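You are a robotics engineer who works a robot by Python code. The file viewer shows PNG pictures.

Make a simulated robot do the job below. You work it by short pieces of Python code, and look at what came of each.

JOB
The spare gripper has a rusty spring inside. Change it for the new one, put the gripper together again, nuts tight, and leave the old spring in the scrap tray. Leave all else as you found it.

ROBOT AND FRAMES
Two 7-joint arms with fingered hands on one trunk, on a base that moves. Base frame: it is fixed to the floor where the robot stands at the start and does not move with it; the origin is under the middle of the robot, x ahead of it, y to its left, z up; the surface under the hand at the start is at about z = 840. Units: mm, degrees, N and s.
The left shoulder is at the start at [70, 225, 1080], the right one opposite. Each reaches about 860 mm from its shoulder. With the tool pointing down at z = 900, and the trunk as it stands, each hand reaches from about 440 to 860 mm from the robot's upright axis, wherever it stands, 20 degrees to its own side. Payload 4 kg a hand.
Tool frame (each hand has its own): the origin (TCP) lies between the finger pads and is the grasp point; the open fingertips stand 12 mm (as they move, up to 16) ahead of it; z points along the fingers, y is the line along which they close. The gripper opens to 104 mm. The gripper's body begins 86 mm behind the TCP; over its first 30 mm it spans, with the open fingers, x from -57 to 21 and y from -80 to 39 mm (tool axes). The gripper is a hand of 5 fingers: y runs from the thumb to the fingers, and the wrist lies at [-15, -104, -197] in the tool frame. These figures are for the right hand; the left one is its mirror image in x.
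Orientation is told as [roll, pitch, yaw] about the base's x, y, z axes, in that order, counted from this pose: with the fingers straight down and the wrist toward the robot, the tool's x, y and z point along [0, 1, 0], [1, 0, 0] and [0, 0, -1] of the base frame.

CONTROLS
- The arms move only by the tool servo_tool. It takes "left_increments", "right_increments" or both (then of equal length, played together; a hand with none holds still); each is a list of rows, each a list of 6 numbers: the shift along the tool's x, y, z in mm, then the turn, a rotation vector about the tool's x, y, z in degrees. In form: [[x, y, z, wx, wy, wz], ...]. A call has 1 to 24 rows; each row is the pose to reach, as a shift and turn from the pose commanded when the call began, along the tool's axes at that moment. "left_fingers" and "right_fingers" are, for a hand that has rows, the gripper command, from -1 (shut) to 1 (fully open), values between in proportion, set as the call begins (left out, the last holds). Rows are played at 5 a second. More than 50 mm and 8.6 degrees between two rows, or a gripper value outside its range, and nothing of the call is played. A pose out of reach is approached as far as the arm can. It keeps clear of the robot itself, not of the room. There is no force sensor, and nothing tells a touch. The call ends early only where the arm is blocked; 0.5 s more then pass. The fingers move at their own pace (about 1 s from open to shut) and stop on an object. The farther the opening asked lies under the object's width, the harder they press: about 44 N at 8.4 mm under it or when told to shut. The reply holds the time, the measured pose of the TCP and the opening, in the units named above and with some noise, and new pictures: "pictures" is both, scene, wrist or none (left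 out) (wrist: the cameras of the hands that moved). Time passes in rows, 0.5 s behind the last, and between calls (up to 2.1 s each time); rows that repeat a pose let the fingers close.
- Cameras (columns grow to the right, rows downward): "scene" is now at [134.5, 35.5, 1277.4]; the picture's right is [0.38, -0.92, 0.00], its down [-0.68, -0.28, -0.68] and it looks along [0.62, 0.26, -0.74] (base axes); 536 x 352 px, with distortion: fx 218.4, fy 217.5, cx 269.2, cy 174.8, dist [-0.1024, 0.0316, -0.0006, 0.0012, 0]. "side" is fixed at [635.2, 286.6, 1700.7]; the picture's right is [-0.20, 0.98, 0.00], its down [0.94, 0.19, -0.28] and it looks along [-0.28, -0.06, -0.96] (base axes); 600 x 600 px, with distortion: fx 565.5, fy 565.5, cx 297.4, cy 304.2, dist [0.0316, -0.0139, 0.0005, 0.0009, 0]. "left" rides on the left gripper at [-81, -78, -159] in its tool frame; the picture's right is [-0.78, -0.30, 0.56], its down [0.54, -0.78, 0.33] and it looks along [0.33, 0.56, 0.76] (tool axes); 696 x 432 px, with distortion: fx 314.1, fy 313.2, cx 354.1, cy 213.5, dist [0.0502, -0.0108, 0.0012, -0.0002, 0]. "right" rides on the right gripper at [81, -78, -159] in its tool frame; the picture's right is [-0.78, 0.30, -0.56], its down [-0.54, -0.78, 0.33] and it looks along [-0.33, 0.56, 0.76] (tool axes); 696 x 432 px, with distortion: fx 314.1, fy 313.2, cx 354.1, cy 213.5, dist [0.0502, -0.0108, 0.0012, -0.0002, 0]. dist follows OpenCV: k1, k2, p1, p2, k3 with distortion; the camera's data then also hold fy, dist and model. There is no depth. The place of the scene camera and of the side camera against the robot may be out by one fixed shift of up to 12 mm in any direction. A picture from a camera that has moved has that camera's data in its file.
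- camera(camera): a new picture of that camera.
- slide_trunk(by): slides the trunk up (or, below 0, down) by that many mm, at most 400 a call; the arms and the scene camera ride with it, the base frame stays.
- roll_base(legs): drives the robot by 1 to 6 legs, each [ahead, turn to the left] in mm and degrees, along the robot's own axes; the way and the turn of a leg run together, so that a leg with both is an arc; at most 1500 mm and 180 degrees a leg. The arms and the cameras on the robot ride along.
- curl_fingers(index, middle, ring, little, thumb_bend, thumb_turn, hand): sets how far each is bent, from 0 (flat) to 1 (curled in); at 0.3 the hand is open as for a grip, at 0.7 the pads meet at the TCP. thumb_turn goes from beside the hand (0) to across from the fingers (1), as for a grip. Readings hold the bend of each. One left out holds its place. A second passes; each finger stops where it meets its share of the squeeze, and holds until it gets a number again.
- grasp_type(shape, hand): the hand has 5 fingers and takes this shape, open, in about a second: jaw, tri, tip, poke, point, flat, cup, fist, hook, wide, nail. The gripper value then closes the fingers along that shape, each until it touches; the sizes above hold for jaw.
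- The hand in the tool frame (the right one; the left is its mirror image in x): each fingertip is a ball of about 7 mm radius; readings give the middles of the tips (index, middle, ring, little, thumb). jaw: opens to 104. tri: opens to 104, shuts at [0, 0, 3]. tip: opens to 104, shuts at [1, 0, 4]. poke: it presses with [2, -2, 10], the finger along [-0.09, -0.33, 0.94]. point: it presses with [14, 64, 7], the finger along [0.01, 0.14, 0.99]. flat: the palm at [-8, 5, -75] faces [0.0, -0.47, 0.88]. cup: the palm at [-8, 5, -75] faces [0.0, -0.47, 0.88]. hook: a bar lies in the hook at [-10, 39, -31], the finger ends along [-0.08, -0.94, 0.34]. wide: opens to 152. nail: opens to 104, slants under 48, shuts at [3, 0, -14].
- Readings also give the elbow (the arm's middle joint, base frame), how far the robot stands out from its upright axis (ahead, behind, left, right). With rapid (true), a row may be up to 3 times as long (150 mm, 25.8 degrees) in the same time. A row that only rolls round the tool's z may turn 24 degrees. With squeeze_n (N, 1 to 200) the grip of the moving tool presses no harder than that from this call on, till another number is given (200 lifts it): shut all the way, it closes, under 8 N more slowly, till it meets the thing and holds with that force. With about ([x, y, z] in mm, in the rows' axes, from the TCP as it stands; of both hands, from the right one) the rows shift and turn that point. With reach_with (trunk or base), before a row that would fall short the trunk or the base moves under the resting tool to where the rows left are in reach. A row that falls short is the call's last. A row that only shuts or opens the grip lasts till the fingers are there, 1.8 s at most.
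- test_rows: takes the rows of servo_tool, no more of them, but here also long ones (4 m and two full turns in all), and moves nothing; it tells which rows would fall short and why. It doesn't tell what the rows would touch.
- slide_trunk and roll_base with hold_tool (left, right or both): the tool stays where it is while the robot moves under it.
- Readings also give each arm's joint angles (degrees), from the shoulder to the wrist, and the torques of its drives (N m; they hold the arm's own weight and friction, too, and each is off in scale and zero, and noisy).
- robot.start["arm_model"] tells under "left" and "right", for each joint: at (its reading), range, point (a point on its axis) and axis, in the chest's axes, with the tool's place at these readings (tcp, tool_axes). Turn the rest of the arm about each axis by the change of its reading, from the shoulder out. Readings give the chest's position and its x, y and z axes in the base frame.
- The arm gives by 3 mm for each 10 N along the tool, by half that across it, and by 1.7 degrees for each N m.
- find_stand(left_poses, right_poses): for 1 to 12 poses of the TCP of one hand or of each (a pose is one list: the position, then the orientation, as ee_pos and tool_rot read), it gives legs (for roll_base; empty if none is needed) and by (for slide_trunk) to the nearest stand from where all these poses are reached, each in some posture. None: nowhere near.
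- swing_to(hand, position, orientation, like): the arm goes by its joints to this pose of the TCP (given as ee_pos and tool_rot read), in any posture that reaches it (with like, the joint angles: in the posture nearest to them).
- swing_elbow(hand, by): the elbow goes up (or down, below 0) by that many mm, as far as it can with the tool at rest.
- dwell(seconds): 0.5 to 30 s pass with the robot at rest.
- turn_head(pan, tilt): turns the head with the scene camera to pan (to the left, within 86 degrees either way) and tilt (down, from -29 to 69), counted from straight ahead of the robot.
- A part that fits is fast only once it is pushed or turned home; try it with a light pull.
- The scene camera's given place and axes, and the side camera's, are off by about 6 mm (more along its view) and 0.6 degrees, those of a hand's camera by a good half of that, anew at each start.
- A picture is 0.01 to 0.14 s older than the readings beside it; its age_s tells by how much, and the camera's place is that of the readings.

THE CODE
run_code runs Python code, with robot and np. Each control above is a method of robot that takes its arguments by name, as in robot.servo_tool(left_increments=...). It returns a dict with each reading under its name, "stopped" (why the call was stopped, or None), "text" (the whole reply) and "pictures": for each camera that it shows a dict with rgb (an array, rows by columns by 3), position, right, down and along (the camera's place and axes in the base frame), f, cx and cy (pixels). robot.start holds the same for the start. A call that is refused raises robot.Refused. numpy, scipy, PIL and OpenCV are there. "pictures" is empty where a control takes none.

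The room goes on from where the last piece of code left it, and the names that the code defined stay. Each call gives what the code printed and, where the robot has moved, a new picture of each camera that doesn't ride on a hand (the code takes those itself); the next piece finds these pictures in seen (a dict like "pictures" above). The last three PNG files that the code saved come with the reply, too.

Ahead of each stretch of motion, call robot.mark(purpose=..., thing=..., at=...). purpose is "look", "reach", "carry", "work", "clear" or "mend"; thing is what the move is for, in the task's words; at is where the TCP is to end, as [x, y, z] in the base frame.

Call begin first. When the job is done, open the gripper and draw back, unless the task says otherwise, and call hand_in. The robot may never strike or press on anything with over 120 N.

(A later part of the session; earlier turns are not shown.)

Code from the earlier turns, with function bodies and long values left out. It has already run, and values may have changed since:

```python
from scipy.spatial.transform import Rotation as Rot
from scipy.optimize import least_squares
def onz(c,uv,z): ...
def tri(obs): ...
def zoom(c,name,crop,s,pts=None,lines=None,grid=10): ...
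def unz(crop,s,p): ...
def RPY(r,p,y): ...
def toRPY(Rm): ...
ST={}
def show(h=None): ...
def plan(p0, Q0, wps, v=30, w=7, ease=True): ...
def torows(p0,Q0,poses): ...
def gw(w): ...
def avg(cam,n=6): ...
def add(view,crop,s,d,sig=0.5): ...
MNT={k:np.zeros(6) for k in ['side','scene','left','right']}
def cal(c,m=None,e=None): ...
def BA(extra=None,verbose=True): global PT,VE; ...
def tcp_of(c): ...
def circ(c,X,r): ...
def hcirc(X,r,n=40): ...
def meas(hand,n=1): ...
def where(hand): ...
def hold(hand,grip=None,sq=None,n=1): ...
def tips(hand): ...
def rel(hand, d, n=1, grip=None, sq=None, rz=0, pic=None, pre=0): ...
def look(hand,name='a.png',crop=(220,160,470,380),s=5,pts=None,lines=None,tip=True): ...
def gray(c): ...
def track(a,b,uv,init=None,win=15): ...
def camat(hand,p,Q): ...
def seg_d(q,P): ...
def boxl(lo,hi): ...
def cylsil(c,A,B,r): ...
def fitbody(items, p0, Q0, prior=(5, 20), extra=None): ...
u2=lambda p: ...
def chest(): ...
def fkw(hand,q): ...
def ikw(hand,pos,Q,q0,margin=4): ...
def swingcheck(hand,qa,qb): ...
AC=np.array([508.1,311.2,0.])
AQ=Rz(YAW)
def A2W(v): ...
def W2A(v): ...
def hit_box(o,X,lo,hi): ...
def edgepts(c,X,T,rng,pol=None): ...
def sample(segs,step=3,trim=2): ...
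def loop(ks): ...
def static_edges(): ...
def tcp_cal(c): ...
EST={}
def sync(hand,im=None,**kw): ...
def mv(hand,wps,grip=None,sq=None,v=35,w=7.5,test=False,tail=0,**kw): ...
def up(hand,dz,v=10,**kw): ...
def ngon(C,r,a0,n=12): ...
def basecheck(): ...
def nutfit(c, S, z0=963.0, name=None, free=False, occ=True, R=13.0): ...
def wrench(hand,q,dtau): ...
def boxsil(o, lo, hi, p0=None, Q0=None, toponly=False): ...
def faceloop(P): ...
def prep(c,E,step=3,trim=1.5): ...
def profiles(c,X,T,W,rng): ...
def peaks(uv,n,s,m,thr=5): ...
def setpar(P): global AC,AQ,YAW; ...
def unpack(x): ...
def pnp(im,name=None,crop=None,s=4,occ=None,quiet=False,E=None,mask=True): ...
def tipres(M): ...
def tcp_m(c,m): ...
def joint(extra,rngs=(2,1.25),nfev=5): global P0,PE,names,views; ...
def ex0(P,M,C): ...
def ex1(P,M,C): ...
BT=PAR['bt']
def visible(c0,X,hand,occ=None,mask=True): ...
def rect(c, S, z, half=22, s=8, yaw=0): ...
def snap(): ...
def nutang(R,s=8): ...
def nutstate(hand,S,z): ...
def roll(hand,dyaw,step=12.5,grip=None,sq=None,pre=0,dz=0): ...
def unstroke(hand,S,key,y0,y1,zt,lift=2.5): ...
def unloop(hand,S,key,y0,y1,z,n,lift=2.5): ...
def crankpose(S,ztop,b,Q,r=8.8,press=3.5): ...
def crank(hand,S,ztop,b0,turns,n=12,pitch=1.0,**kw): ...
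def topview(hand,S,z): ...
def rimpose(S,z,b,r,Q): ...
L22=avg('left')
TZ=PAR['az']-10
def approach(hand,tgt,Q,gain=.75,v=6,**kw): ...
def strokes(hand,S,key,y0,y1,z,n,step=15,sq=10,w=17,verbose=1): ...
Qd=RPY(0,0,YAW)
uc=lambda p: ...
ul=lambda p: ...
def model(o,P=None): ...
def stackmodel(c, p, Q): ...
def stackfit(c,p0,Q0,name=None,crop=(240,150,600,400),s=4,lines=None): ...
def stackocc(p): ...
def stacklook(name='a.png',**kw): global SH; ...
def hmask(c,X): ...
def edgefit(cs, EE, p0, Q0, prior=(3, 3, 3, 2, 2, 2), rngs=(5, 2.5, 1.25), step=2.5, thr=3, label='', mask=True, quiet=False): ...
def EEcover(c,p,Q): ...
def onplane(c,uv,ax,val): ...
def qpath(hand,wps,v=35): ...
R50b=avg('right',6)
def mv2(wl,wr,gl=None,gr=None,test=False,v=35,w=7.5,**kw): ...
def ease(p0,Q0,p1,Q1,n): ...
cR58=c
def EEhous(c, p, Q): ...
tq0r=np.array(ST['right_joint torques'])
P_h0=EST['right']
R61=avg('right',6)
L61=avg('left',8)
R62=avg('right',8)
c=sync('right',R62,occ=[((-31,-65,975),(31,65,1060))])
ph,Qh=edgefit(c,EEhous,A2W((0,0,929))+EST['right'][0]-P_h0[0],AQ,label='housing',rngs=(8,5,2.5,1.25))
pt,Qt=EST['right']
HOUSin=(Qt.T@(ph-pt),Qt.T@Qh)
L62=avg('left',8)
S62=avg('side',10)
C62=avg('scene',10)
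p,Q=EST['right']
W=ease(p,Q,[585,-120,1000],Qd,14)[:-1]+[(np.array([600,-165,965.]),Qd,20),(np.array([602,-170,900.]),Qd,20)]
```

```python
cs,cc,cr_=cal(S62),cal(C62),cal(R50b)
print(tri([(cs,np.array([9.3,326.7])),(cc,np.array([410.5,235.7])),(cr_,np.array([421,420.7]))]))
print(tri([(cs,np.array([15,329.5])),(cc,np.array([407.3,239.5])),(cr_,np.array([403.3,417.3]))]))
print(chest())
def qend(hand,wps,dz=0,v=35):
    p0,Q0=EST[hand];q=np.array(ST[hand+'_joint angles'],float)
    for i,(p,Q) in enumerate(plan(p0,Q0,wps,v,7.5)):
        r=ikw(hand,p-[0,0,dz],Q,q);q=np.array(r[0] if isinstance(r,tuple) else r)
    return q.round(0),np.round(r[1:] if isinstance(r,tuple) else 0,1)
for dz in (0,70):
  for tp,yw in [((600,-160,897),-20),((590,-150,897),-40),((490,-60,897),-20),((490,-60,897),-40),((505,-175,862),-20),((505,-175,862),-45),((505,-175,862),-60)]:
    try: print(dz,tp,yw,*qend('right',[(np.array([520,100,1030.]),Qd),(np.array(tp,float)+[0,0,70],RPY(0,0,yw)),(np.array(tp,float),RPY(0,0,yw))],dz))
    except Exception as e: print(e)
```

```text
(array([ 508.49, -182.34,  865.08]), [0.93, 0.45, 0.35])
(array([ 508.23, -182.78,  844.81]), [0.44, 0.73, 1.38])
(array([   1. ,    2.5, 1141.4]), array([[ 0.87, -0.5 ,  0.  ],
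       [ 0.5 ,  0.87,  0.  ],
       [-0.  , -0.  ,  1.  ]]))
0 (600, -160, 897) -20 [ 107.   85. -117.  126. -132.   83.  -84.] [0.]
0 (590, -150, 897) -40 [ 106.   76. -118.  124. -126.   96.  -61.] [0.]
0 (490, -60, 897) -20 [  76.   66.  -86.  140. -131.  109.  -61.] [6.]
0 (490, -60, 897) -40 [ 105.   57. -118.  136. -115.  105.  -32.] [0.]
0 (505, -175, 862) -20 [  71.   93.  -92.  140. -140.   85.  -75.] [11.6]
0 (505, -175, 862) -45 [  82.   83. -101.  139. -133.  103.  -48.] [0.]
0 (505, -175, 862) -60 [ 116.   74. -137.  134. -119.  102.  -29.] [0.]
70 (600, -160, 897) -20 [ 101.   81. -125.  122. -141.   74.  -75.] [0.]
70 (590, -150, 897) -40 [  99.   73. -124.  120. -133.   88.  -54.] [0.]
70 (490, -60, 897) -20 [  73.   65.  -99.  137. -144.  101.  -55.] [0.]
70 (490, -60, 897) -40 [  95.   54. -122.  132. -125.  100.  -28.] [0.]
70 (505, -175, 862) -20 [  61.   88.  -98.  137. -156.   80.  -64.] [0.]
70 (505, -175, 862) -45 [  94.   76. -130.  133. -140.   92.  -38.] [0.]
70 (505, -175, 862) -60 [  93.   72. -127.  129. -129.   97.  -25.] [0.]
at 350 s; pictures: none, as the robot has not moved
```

```python
for tp,yw in [((662,-86,905),0),((605,-135,897),-8),((610,-112,897),-3),((508,-182,862),-55),((508,-182,862),-65)]:
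    print(tp,yw,*qend('right',[(np.array([520,100,1030.]),Qd),(np.array(tp,float)+[0,0,70],RPY(0,0,yw)),(np.array(tp,float),RPY(0,0,yw))],0))
cA=(0,300,120,470)
print('rib2',[np.round(onz(cs,unz(cA,7,p),851),1) for p in[(153,895),(187,900),(140,1052),(108,1048)]])
print('rib1',[np.round(onz(cs,unz(cA,7,p),851),1) for p in[(433,950),(466,953),(420,1107),(390,1103)]])
print('orange top',[np.round(onz(cs,unz(cA,7,p),870.5),1) for p in[(611,482),(617,586),(487,603)]],'cap',onz(cs,unz(cA,7,(468,532)),898.5))
```

```text
(662, -86, 905) 0 [ 105.   74. -114.  112. -127.   68. -102.] [0.]
(605, -135, 897) -8 [ 107.   85. -117.  125. -132.   76.  -93.] [0.]
(610, -112, 897) -3 [ 106.   81. -116.  124. -132.   73.  -96.] [0.]
(508, -182, 862) -55 [ 115.   78. -136.  136. -124.  101.  -36.] [0.]
(508, -182, 862) -65 [ 119.   73. -141.  132. -116.  101.  -26.] [0.]
rib2 [array([ 647.2, -119.9,  851. ]), array([ 646.9, -112.7,  851. ]), array([ 677.8, -111.9,  851. ]), array([ 678.3, -118.5,  851. ])]
rib1 [array([646.9, -59.7, 851. ]), array([646.2, -52.8, 851. ]), array([677.4, -52.3, 851. ]), array([677.8, -58.6, 851. ])]
orange top [array([548. , -45.6, 870.5]), array([568.8, -37.8, 870.5]), array([577.3, -63.1, 870.5])] cap [566.37 -59.55 898.5 ]
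at 350 s; pictures: none, as the robot has not moved
```

```python
from scipy.interpolate import PchipInterpolator
def curve(hand,pts,Q1=None,v=40,acc=12,rs=(0,1),vend=0,w=8):
    # smooth path through pts with trapezoid speed; turn runs between fractions rs of the way
    p0,Q0=EST[hand];P=np.array([p0]+[np.array(x,float) for x in pts]);Q1=Q0 if Q1 is None else Q1
    s=np.r_[0,np.cumsum(np.linalg.norm(np.diff(P,axis=0),axis=1))];f=PchipInterpolator(s,P);X=f(np.linspace(0,s[-1],400));L=np.r_[0,np.cumsum(np.linalg.norm(np.diff(X,axis=0),axis=1))]
    rv=Rot.from_matrix(Q0.T@Q1).as_rotvec()
    for n in range(2,80):
        k=np.arange(n);sp=np.minimum(np.minimum((k+1)*acc,(n-k)*acc*.7+vend),v)
        if sp.sum()<L[-1]: continue
        d=np.cumsum(sp)/sp.sum();t=np.clip((d-rs[0])/(rs[1]-rs[0]),0,1)
        if np.degrees(np.linalg.norm(rv))*np.diff(np.r_[0,t]).max()<=w: break
    return [(np.array([np.interp(x*L[-1],L,X[:,j]) for j in range(3)]),Q0@Rot.from_rotvec(rv*y).as_matrix(),60) for x,y in zip(d,t)]
W=curve('right',[(535,80,1035),(580,-50,1005),(645,-84,965),(662,-86,926)],RPY(0,0,1.5),v=38)
for w in W: print(w[0].round(),end=' ')
if mv('right',W,test=True):
    robot.mark(purpose='carry',thing='housing',at=[662,-86,905]);mv('right',W,w=9)
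    R63=avg('right',8);c=cal(R63);tips('right');show('right');pt,Qt=tcp_of(R63)
    ph,Qh=edgefit(c,EEhous,pt+Qt@HOUSin[0],Qt@HOUSin[1],label='housing');print(Qt.T@(ph-pt))
    zoom(c,'a.png',(100,80,520,430),3)
    S63=avg('side',6);zoom(S63,'b.png',(0,330,160,520),6);C63=avg('scene',6);zoom(C63,'c.png',(330,130,440,240),9)
```

```text
[ 505.  300. 1042.] [ 506.  278. 1042.] [ 509.  244. 1041.] [ 513.  208. 1041.] [ 518.  173. 1039.] [ 524.  138. 1038.] [ 531.  103. 1036.] [ 538.   68. 1034.] [ 545.   33. 1029.] [ 555.   -1. 1022.] [ 568.  -32. 1013.] [ 589.  -58. 1000.] [617. -74. 986.] [642. -83. 968.] [654. -85. 948.] [660. -86. 934.] [662. -86. 926.] 17 every row is in reach
right fingertips at the last pose, as now bent (base frame): [[695.0, -75.0, 924.0], [695.0, -93.0, 924.0], [661.0, -110.0, 993.0], [660.0, -121.0, 998.0], [632.0, -85.0, 925.0]]
right est [662. -86. 926.] [-0.   0.   1.5] meas-est [1.04 2.19 3.62] [-0.36 -0.02  0.08] w 42.4 t 354.6
tips [[8.7, 30.9, 3.9], [-8.8, 31.2, 4.2], [-24.9, -3.5, -65.0], [-35.8, -4.9, -70.4], [0.0, -31.9, 2.5]] w 42.4 tq [14.11, -5.87, 10.1, -2.32, -1.55, -0.44, 0.64]
right pos [663.2, -82.9, 929.2] rot [-0.5, -0.1, 1.7] w 42.4 tri q [108.3, 73.8, -113.7, 112.5, -123.8, 69.7, -105.5]
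t 354.6 stopped None
housing p [661.18 -86.4  936.89] asm [ 140.49 -403.11  936.89] rot [ 0.87  0.48 -0.48] n 54 res 0.04 sd [0.32 0.19 0.52 0.49 0.62 0.18]
[-1.69 -1.74 -6.85]
at 355 s; pictures: scene, side, a.png, b.png, c.png
```

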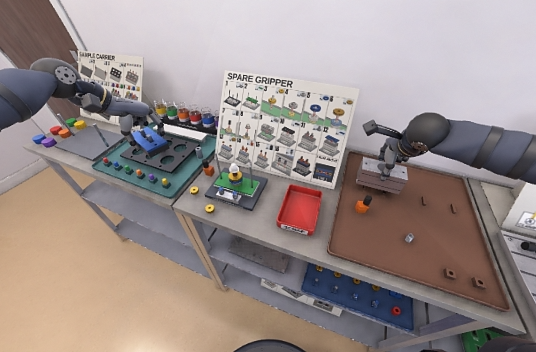

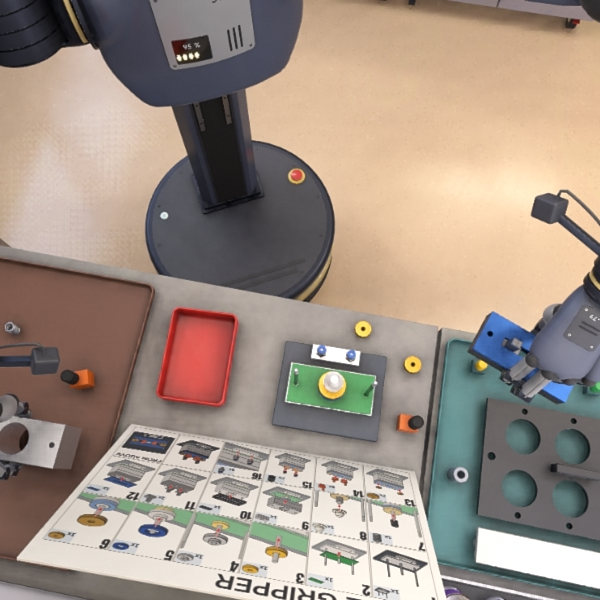

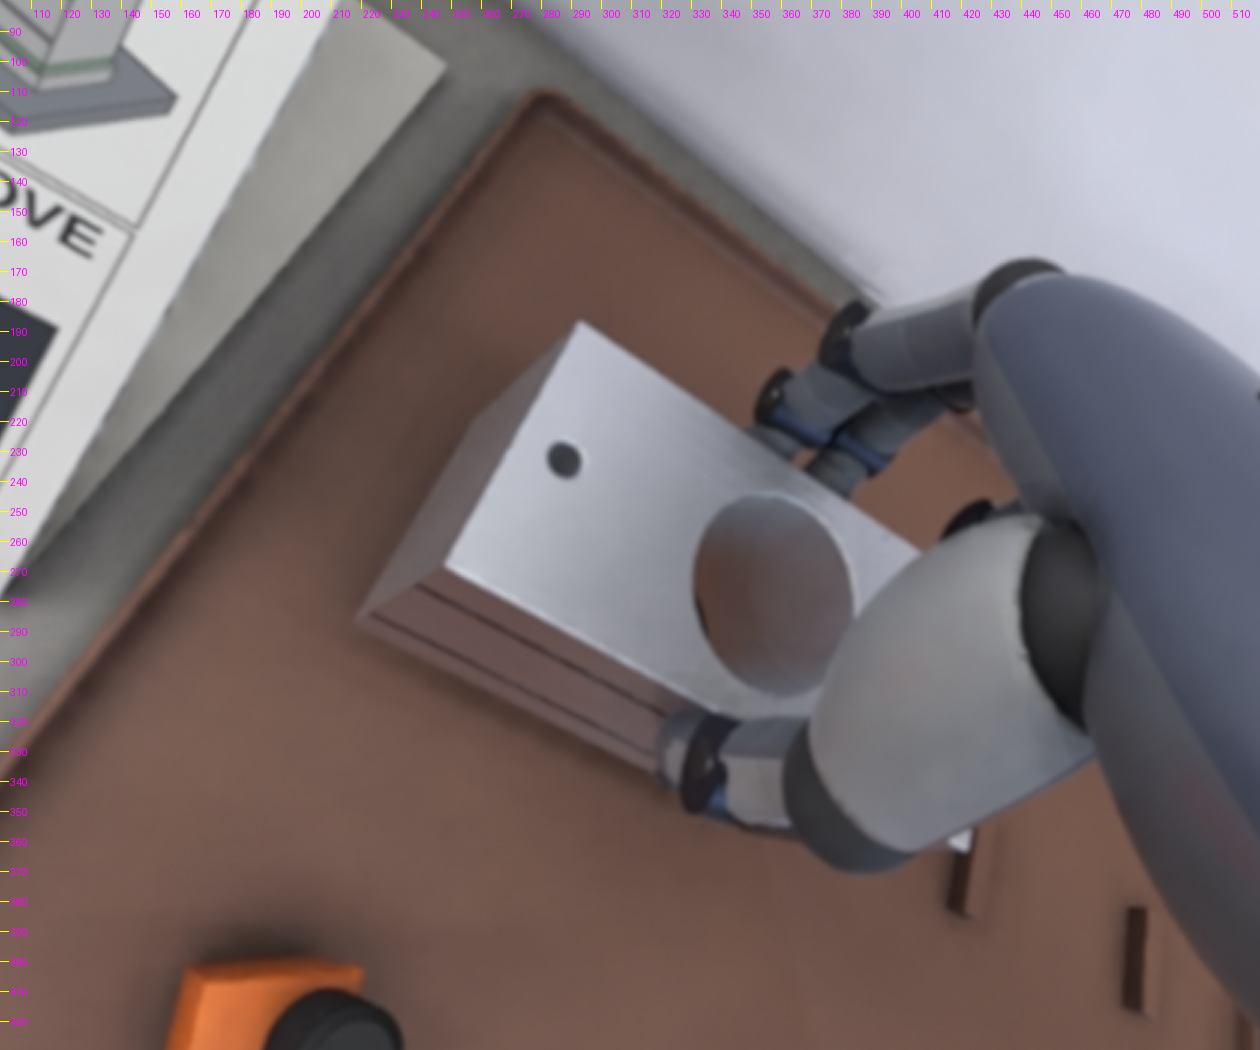

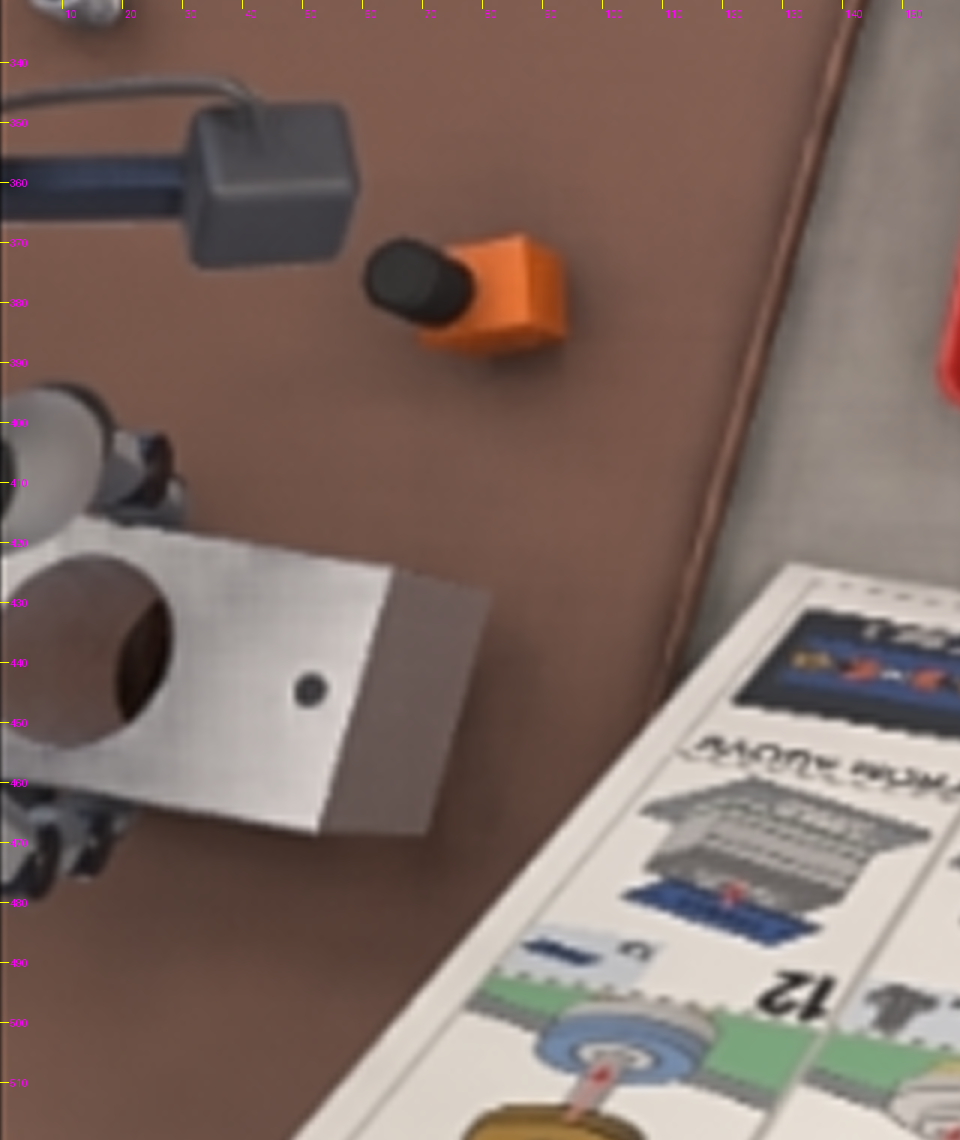

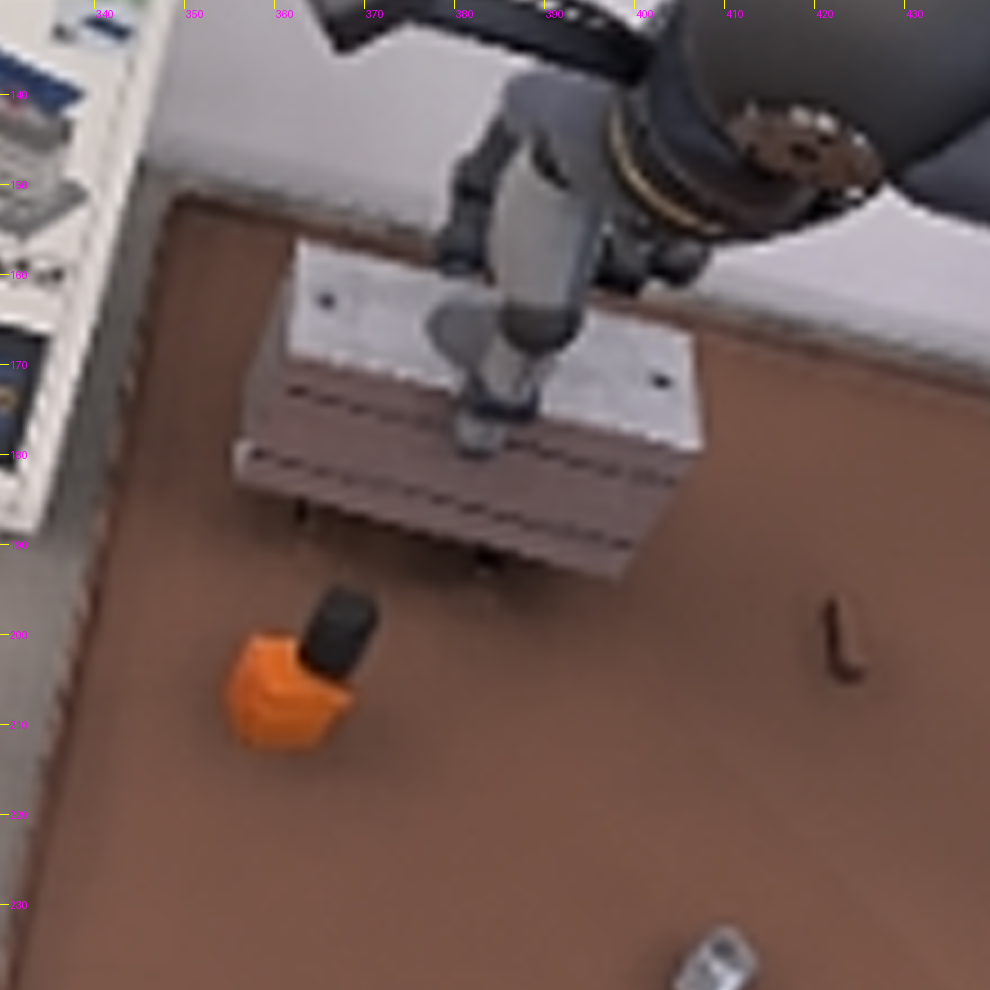

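```python
cs=cal(S63);print([np.round(onz(cs,unz((0,330,160,520),6,p),937),1) for p in[(392,567),(318,832),(311,689)]])
EST['right']=(pt,Qt);tqa=np.array(ST['right_joint torques'])
mv('right',[(pt+[.6,0,-19],Qt,7),(pt+[.6,0,-27.5],Qt,3)])
R64=avg('right',8);c=cal(R64);tips('right');pt,Qt=tcp_of(R64)
ph,Qh=edgefit(c,EEhous,pt+Qt@HOUSin[0],Qt@HOUSin[1],label='housing');print(Qt.T@(ph-pt),pt)
print(wrench('right',ST['right_joint angles'],np.array(ST['right_joint torques'])-tqa))
C64=avg('scene',6);zoom(C64,'c.png',(330,130,440,240),9)
```

```text
[array([631.6, -24.9, 937. ]), array([687.6, -22.8, 937. ]), array([659.6, -33.8, 937. ])]
right est [663.48 -84.71 902.52] [-0.36 -0.02  1.58] meas-est [ 0.79 -0.64  4.83] [ 0.08 -0.36  0.04] w 42.7 t 356.0
tips [[8.7, 30.9, 3.9], [-8.8, 31.2, 4.2], [-24.9, -3.5, -65.0], [-35.8, -4.9, -70.4], [0.0, -31.9, 2.5]] w 42.7 tq [8.28, -4.2, 5.9, -1.02, -0.42, -0.07, 0.43]
housing p [663.06 -87.18 915.44] asm [ 142.35 -403.94  915.44] rot [ 0.24  0.22 -0.44] n 55 res 0.04 sd [0.32 0.18 0.51 0.5  0.63 0.18]
[-1.67 -1.56 -7.54] [664.63 -85.49 907.9 ]
[ -1.97  -0.53 -10.21   0.05  -0.05   0.14]
at 356 s; pictures: scene, side, c.png
```

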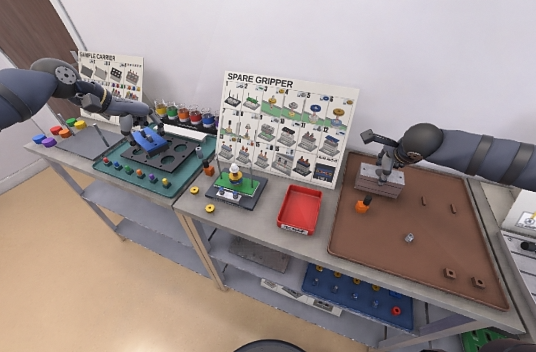

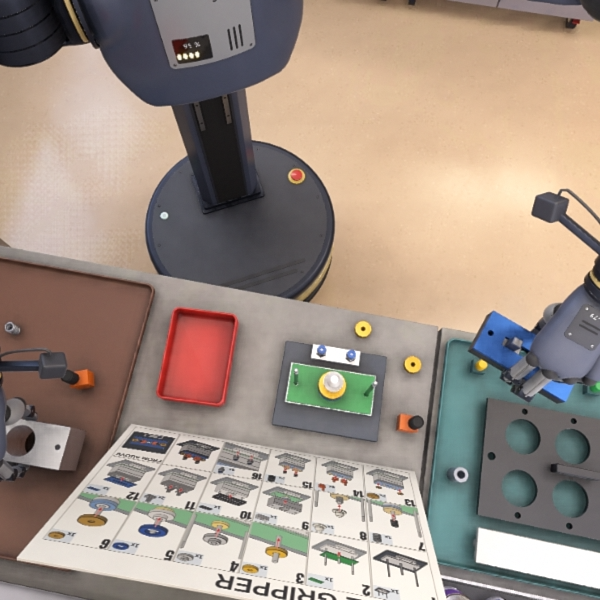

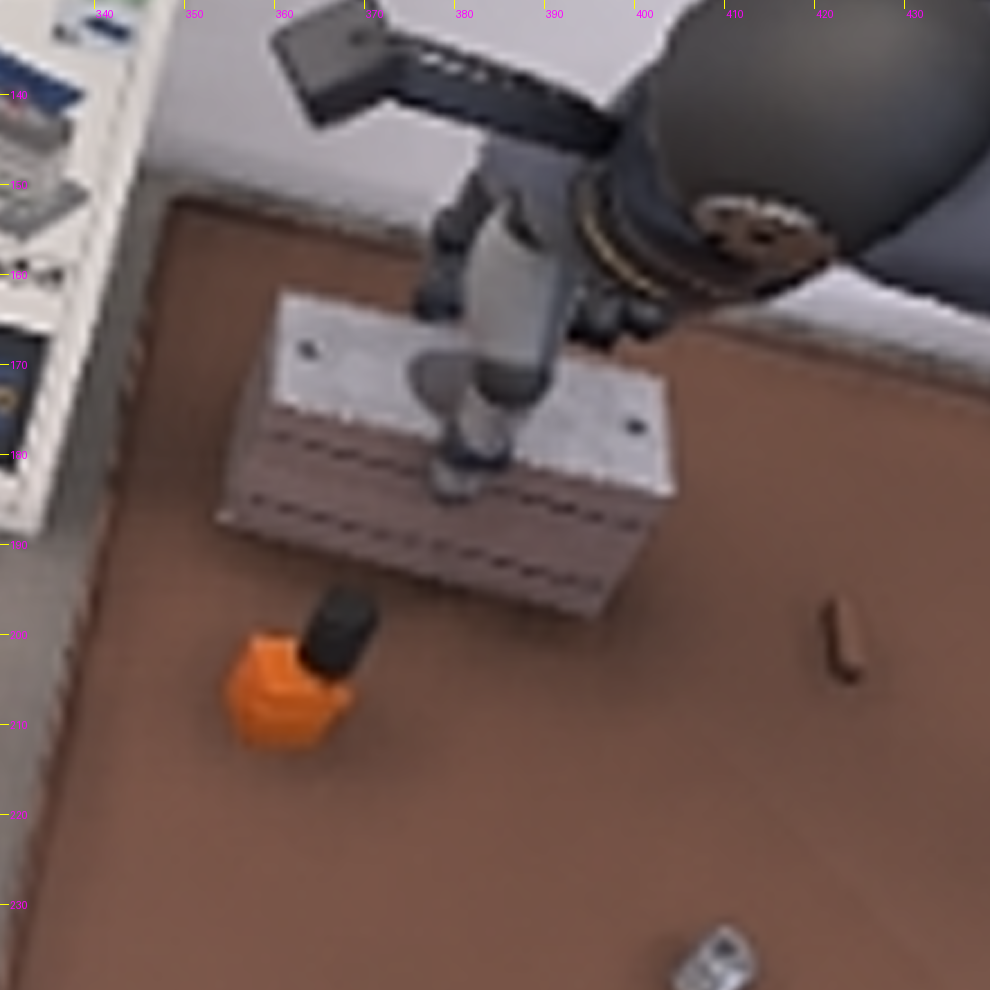

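```python
P_hT=(pt.copy(),Qt.copy());PH_T=(ph,Qh)
L64=avg('left',12);S64=avg('side',10);C64=avg('scene',10)
cl=pnp(L64,occ=[((-20,-20,868),(20,20,947))],mask=False);print(tcp_cal(cl)[0],toRPY(tcp_cal(cl)[1]));cL64=cl
crA=(500,10,580,115);zoom(cl,'a.png',crA,12,pts=[A2W((0,0,z)) for z in range(870,951,10)])
zoom(cal(S64),'b.png',(300,355,365,410),16);zoom(cal(C64),'c.png',(215,150,260,200),20)
```

```text
pnp left n 174 / 215 med|res| 0.1 d [ 0.57 -0.5  -0.63 -0.01  0.02  0.02]
[ 444.57  535.53 1010.11] [ -0.08  -0.04 -19.83]
at 356 s; pictures: a.png, b.png, c.png
```

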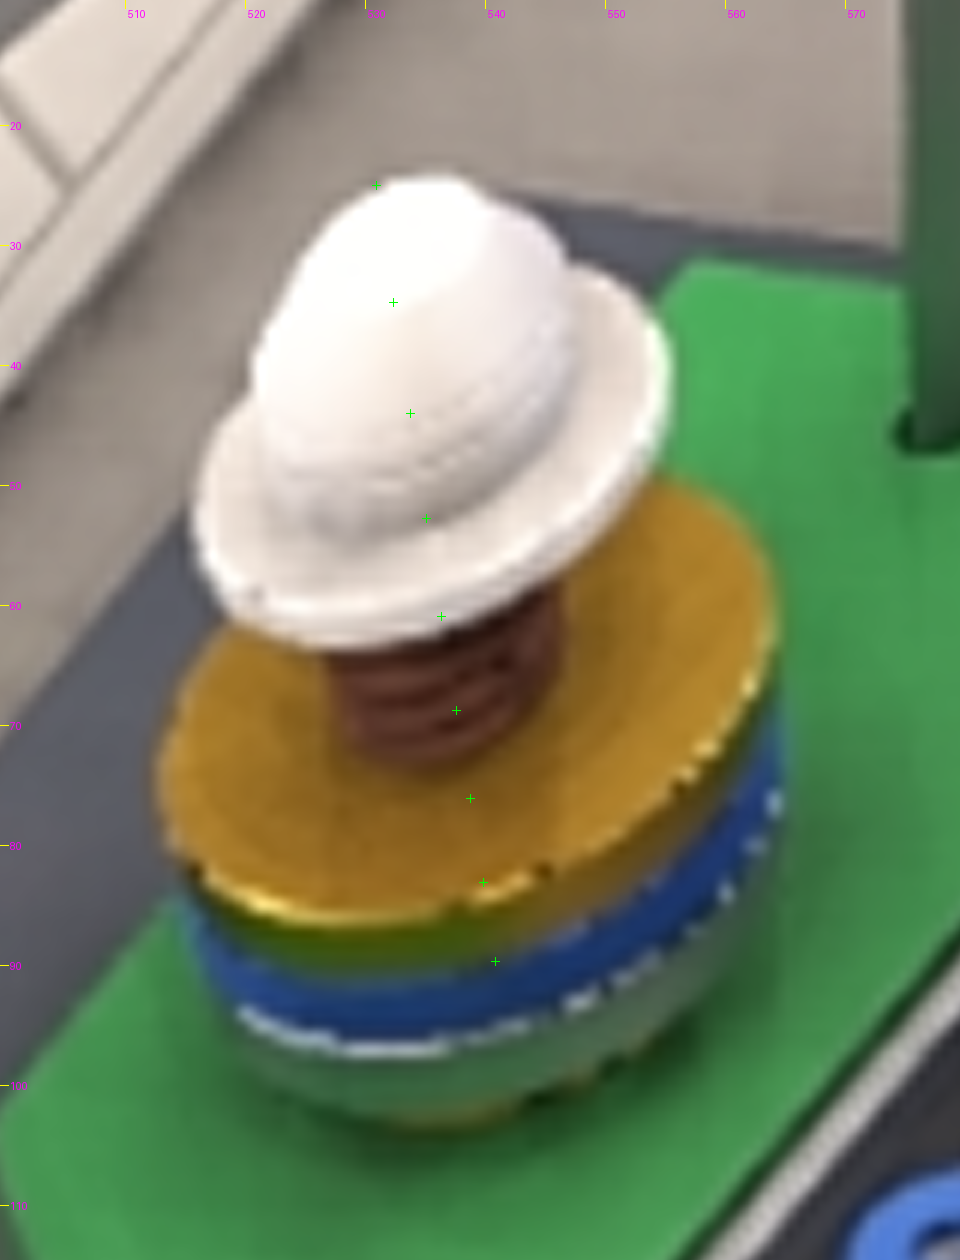

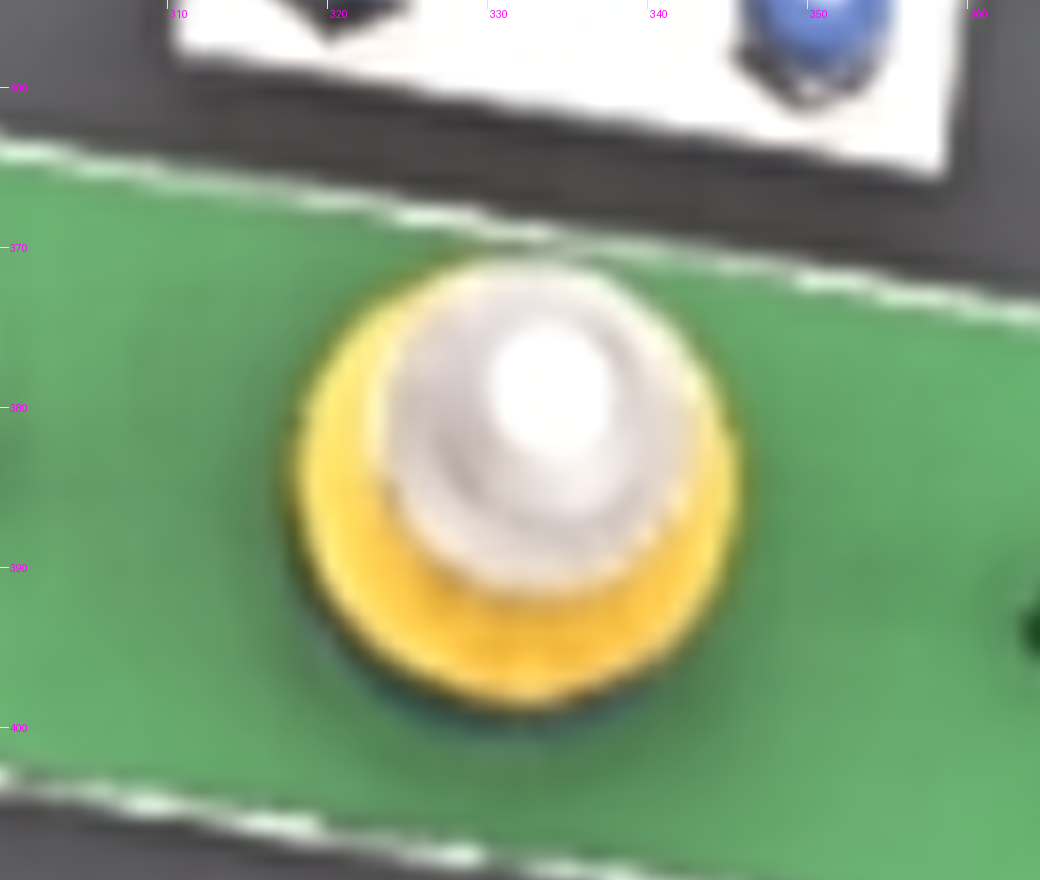

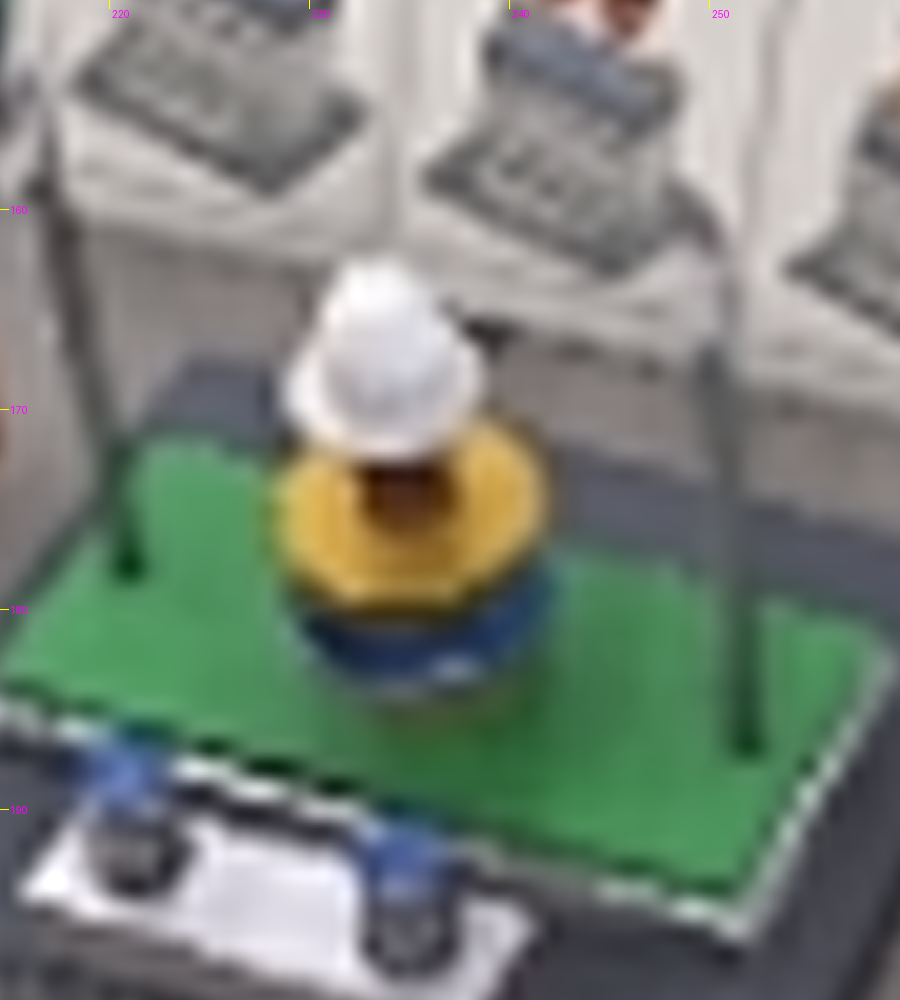

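```python
def fitcirc(obs,c0=None,z0=900,r0=10,pc=.7,pz=1e3,prr=1e3,label=''):
    # obs: list of (cam,[uv...]); horizontal circle
    c0=np.array(AC[:2] if c0 is None else c0,float)
    def f(x):
        r=[]
        for c,uvs in obs:
            for uv in uvs:
                P=onz(c,np.array(uv,float),x[2]);r.append((np.linalg.norm(P[:2]-x[:2])-x[3])/.3)
        return np.r_[r,(x[:2]-c0)/pc,(x[2]-z0)/pz,(x[3]-r0)/prr]
    s=least_squares(f,np.r_[c0,z0,r0]);print(label,'c',s.x[:3],'asm',W2A(s.x[:3])[:2],'r',s.x[3].round(2),'res',np.round(s.fun[:-4]*.3,1));return s.x
U=lambda crop,s,P:[unz(crop,s,p) for p in P]
fitcirc([(cl,U(crA,12,[(157,775),(200,885),(340,925),(500,885),(680,785),(775,610),(720,495),(240,625)]))],z0=900,r0=20,pc=.3,label='brass top')
fitcirc([(cl,U(crA,12,[(345,745),(420,770),(500,745),(565,655),(330,700)]))],z0=900,r0=7,pc=.3,label='spring foot')
fitcirc([(cl,U(crA,12,[(195,505),(225,420),(250,598),(350,620),(500,570),(640,450),(668,360),(590,265)]))],z0=925,r0=14,pc=.3,label='flange top')
fitcirc([(cl,U(crA,12,[(230,618),(340,650),(500,608),(620,510)]))],z0=925,r0=14,pc=.3,prr=.1,label='flange bottom')
fitcirc([(cl,U(crA,12,[(280,505),(350,540),(480,505),(575,400)]))],z0=925,r0=9,pc=.3,label='boss foot')
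fitcirc([(cl,U(crA,12,[(252,370),(565,245),(500,200)]))],z0=935,r0=9,pc=.3,prr=.3,label='shoulder')
fitcirc([(cl,U(crA,12,[(330,225),(430,175),(485,200)]))],z0=946,r0=5,pc=.3,prr=.5,label='top')
zoom(cR58,'a.png',(320,235,395,315),12)
zoom(L22,'b.png',(400,20,560,150),8)
```

```text
brass top c [506.52 311.49 901.86] asm [0.   0.01] r 19.5 res [ 0.2  0.6  0.3 -0.8 -0.   0.1  0.4 -0.7]
spring foot c [506.67 311.63 903.18] asm [0.16 0.15] r 7.55 res [-0.2 -0.   0.2 -0.2  0.2]
flange top c [506.22 311.19 927.41] asm [-0.31 -0.28] r 14.18 res [-0.2  0.  -0.3  0.3 -0.1  0.1 -0.   0.2]
flange bottom c [506.4  311.36 923.92] asm [-0.12 -0.11] r 13.99 res [-0.1 -0.1  0.1  0. ]
boss foot c [506.25 311.22 928.56] asm [-0.28 -0.25] r 9.06 res [-0.1 -0.1  0.1  0.2]
shoulder c [506.24 311.22 938.58] asm [-0.28 -0.25] r 9.06 res [-0.2  0.2 -0. ]
top c [506.29 311.27 944.66] asm [-0.23 -0.2 ] r 5.27 res [-0.2  0.1  0.1]
at 356 s; pictures: a.png, b.png
```

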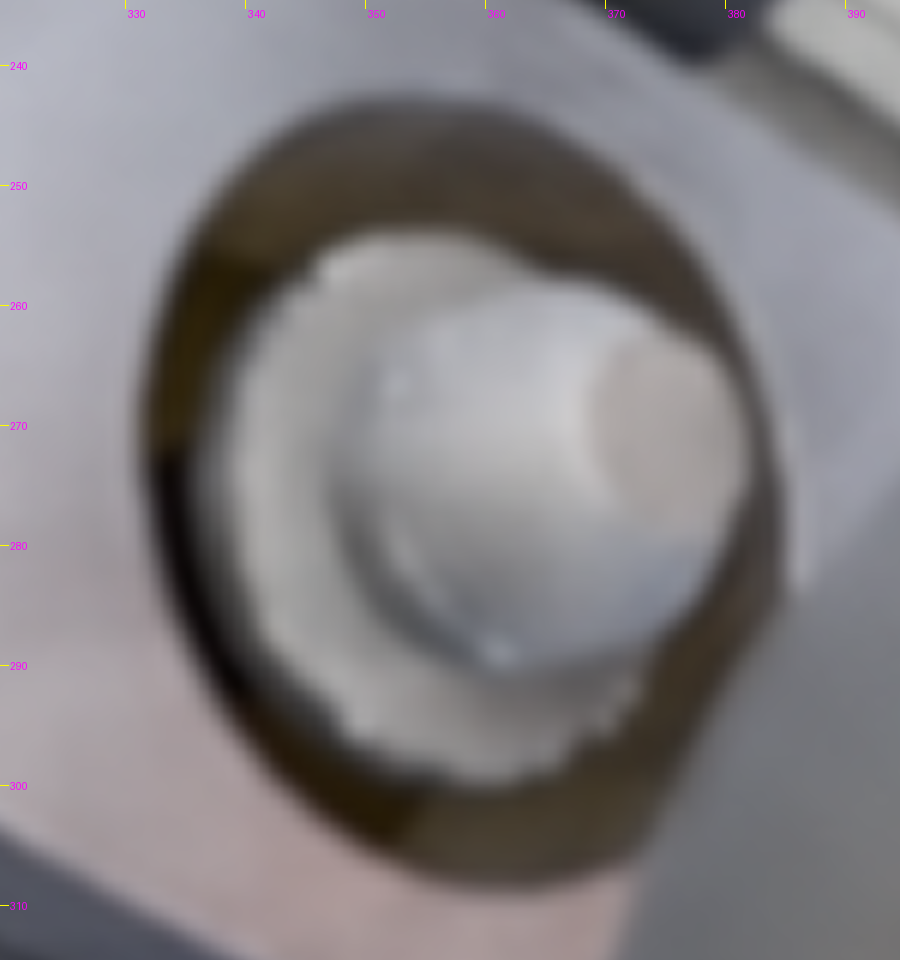

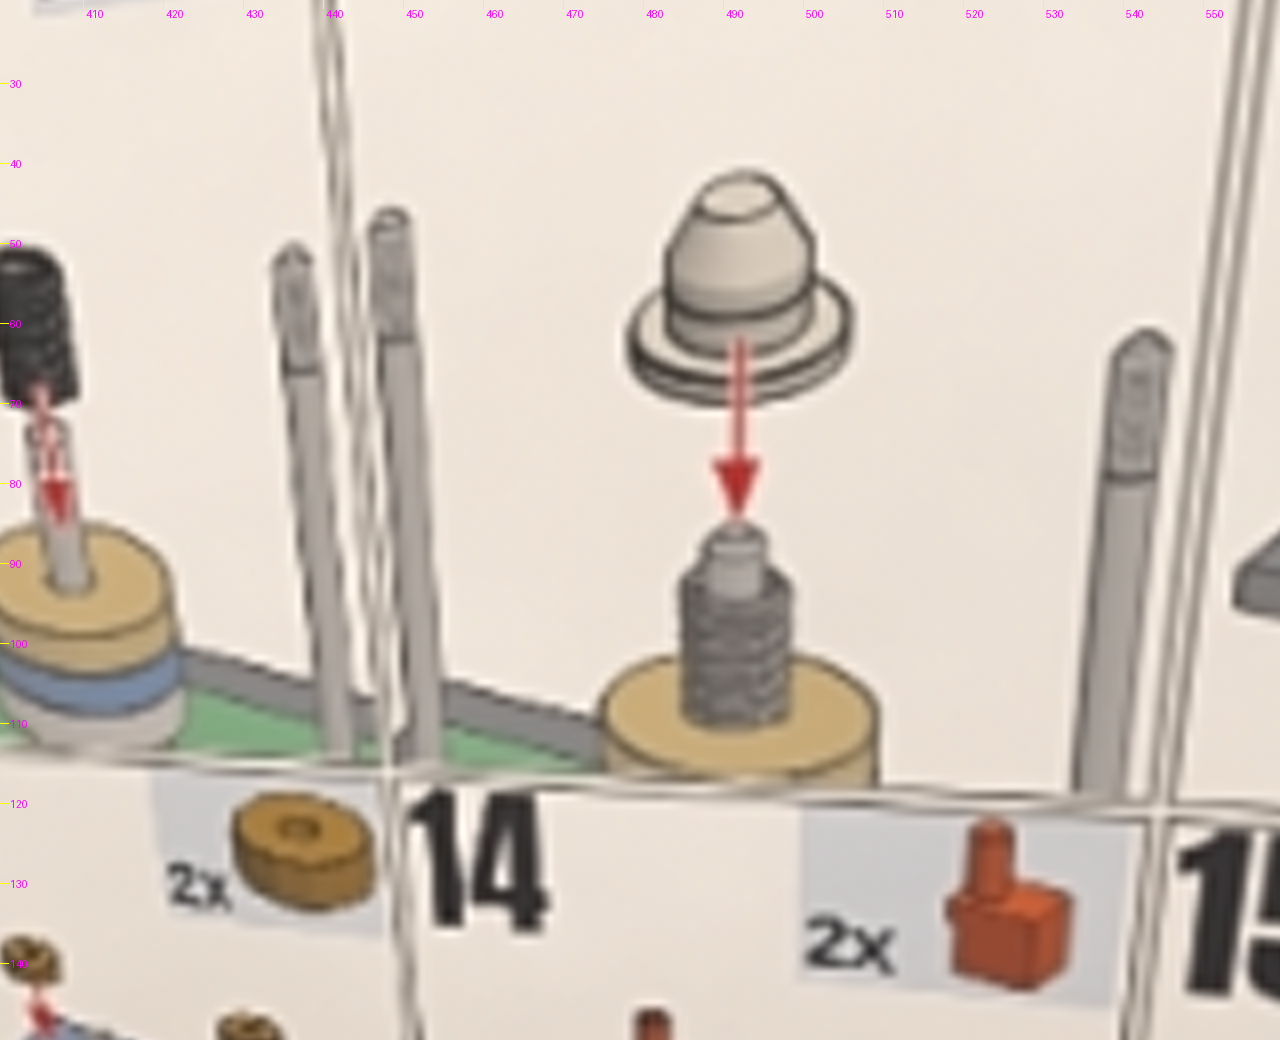

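```python
robot.mark(purpose='clear',thing='housing',at=[660,-86,950])
p,Q=EST['right']
mv('right',[(p+[0,0,2],Q,2),(p+[0,0,3],Q,2),(p+[0,0,15],Q,12),(p+[-3,0,45],Q,16)],grip=gw(76))
R65=avg('right',6);c=cal(R65);ph,Qh=edgefit(c,EEhous,*PH_T,label='housing on ribs');PH_T2=(ph,Qh);zoom(c,'a.png',(100,80,520,430),3)
Qc_=RPY(0,0,10)
EST['right']=tcp_of(R65)
W=curve('right',[(620,-60,980),(545,80,1005),(510,260,1003),(505.3,311.3,985)],Qc_,v=45,acc=15)
if mv('right',W,test=True):
    robot.mark(purpose='reach',thing='white cap',at=[505.3,311.3,939.5]);mv('right',W,grip=gw(36))
    OCC=[((-21,-21,868),(21,21,903)),((-15,-15,902),(15,15,947))]
    R66=avg('right',8);c=sync('right',R66,occ=OCC);tips('right');cR66=c;zoom(c,'b.png',(200,170,440,400),5);show()
```

```text
right est [660.48 -84.71 947.52] [-0.36 -0.02  1.58] meas-est [ 0.48 -1.74 -0.43] [-0.12 -0.07  0.02] w 75.6 t 358.2
housing on ribs p [662.01 -86.24 915.19] asm [ 141.33 -402.97  915.19] rot [ 0.24  0.21 -0.34] n 64 res 0.04 sd [0.79 0.24 2.06 0.9  1.28 0.29]
13 every row is in reach
right fingertips at the last pose, as now bent (base frame): [[549.0, 329.0, 982.0], [552.0, 311.0, 982.0], [502.0, 285.0, 1041.0], [504.0, 274.0, 1047.0], [461.0, 304.0, 983.0]]
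right est [505.3 311.3 985. ] [ 0.  0. 10.] meas-est [ 1.19 -0.05  2.57] [0.42 0.03 0.04] w 34.8 t 361.4
pnp right n 224 / 231 med|res| 0.18 d [ 0.57 -0.28  0.28  0.   -0.03 -0.04]
  sync right [506.68 310.75 988.59] [ 0.42 -0.    9.99] asm [  0.14  -0.73 988.59]
tips [[9.0, 24.8, 4.0], [-8.9, 25.6, 3.4], [-25.6, -6.3, -54.9], [-36.1, -7.6, -62.3], [-0.1, -26.1, 3.1]] w 34.8 tq [16.18, 0.39, 5.07, -2.91, -0.94, 0.15, 0.45]
left pos [445.0, 536.5, 1011.5] rot [0.1, -0.1, -19.9] w 45.6 tri q [104.3, 45.8, -102.5, 72.2, 117.2, -57.7, -29.2]
right pos [506.9, 311.4, 986.9] rot [0.4, 0.0, 10.1] w 34.8 tri q [104.5, 8.5, -101.4, 85.6, -111.8, 86.1, -81.6]
t 361.4 stopped None
at 361 s; pictures: scene, side, a.png, b.png
```

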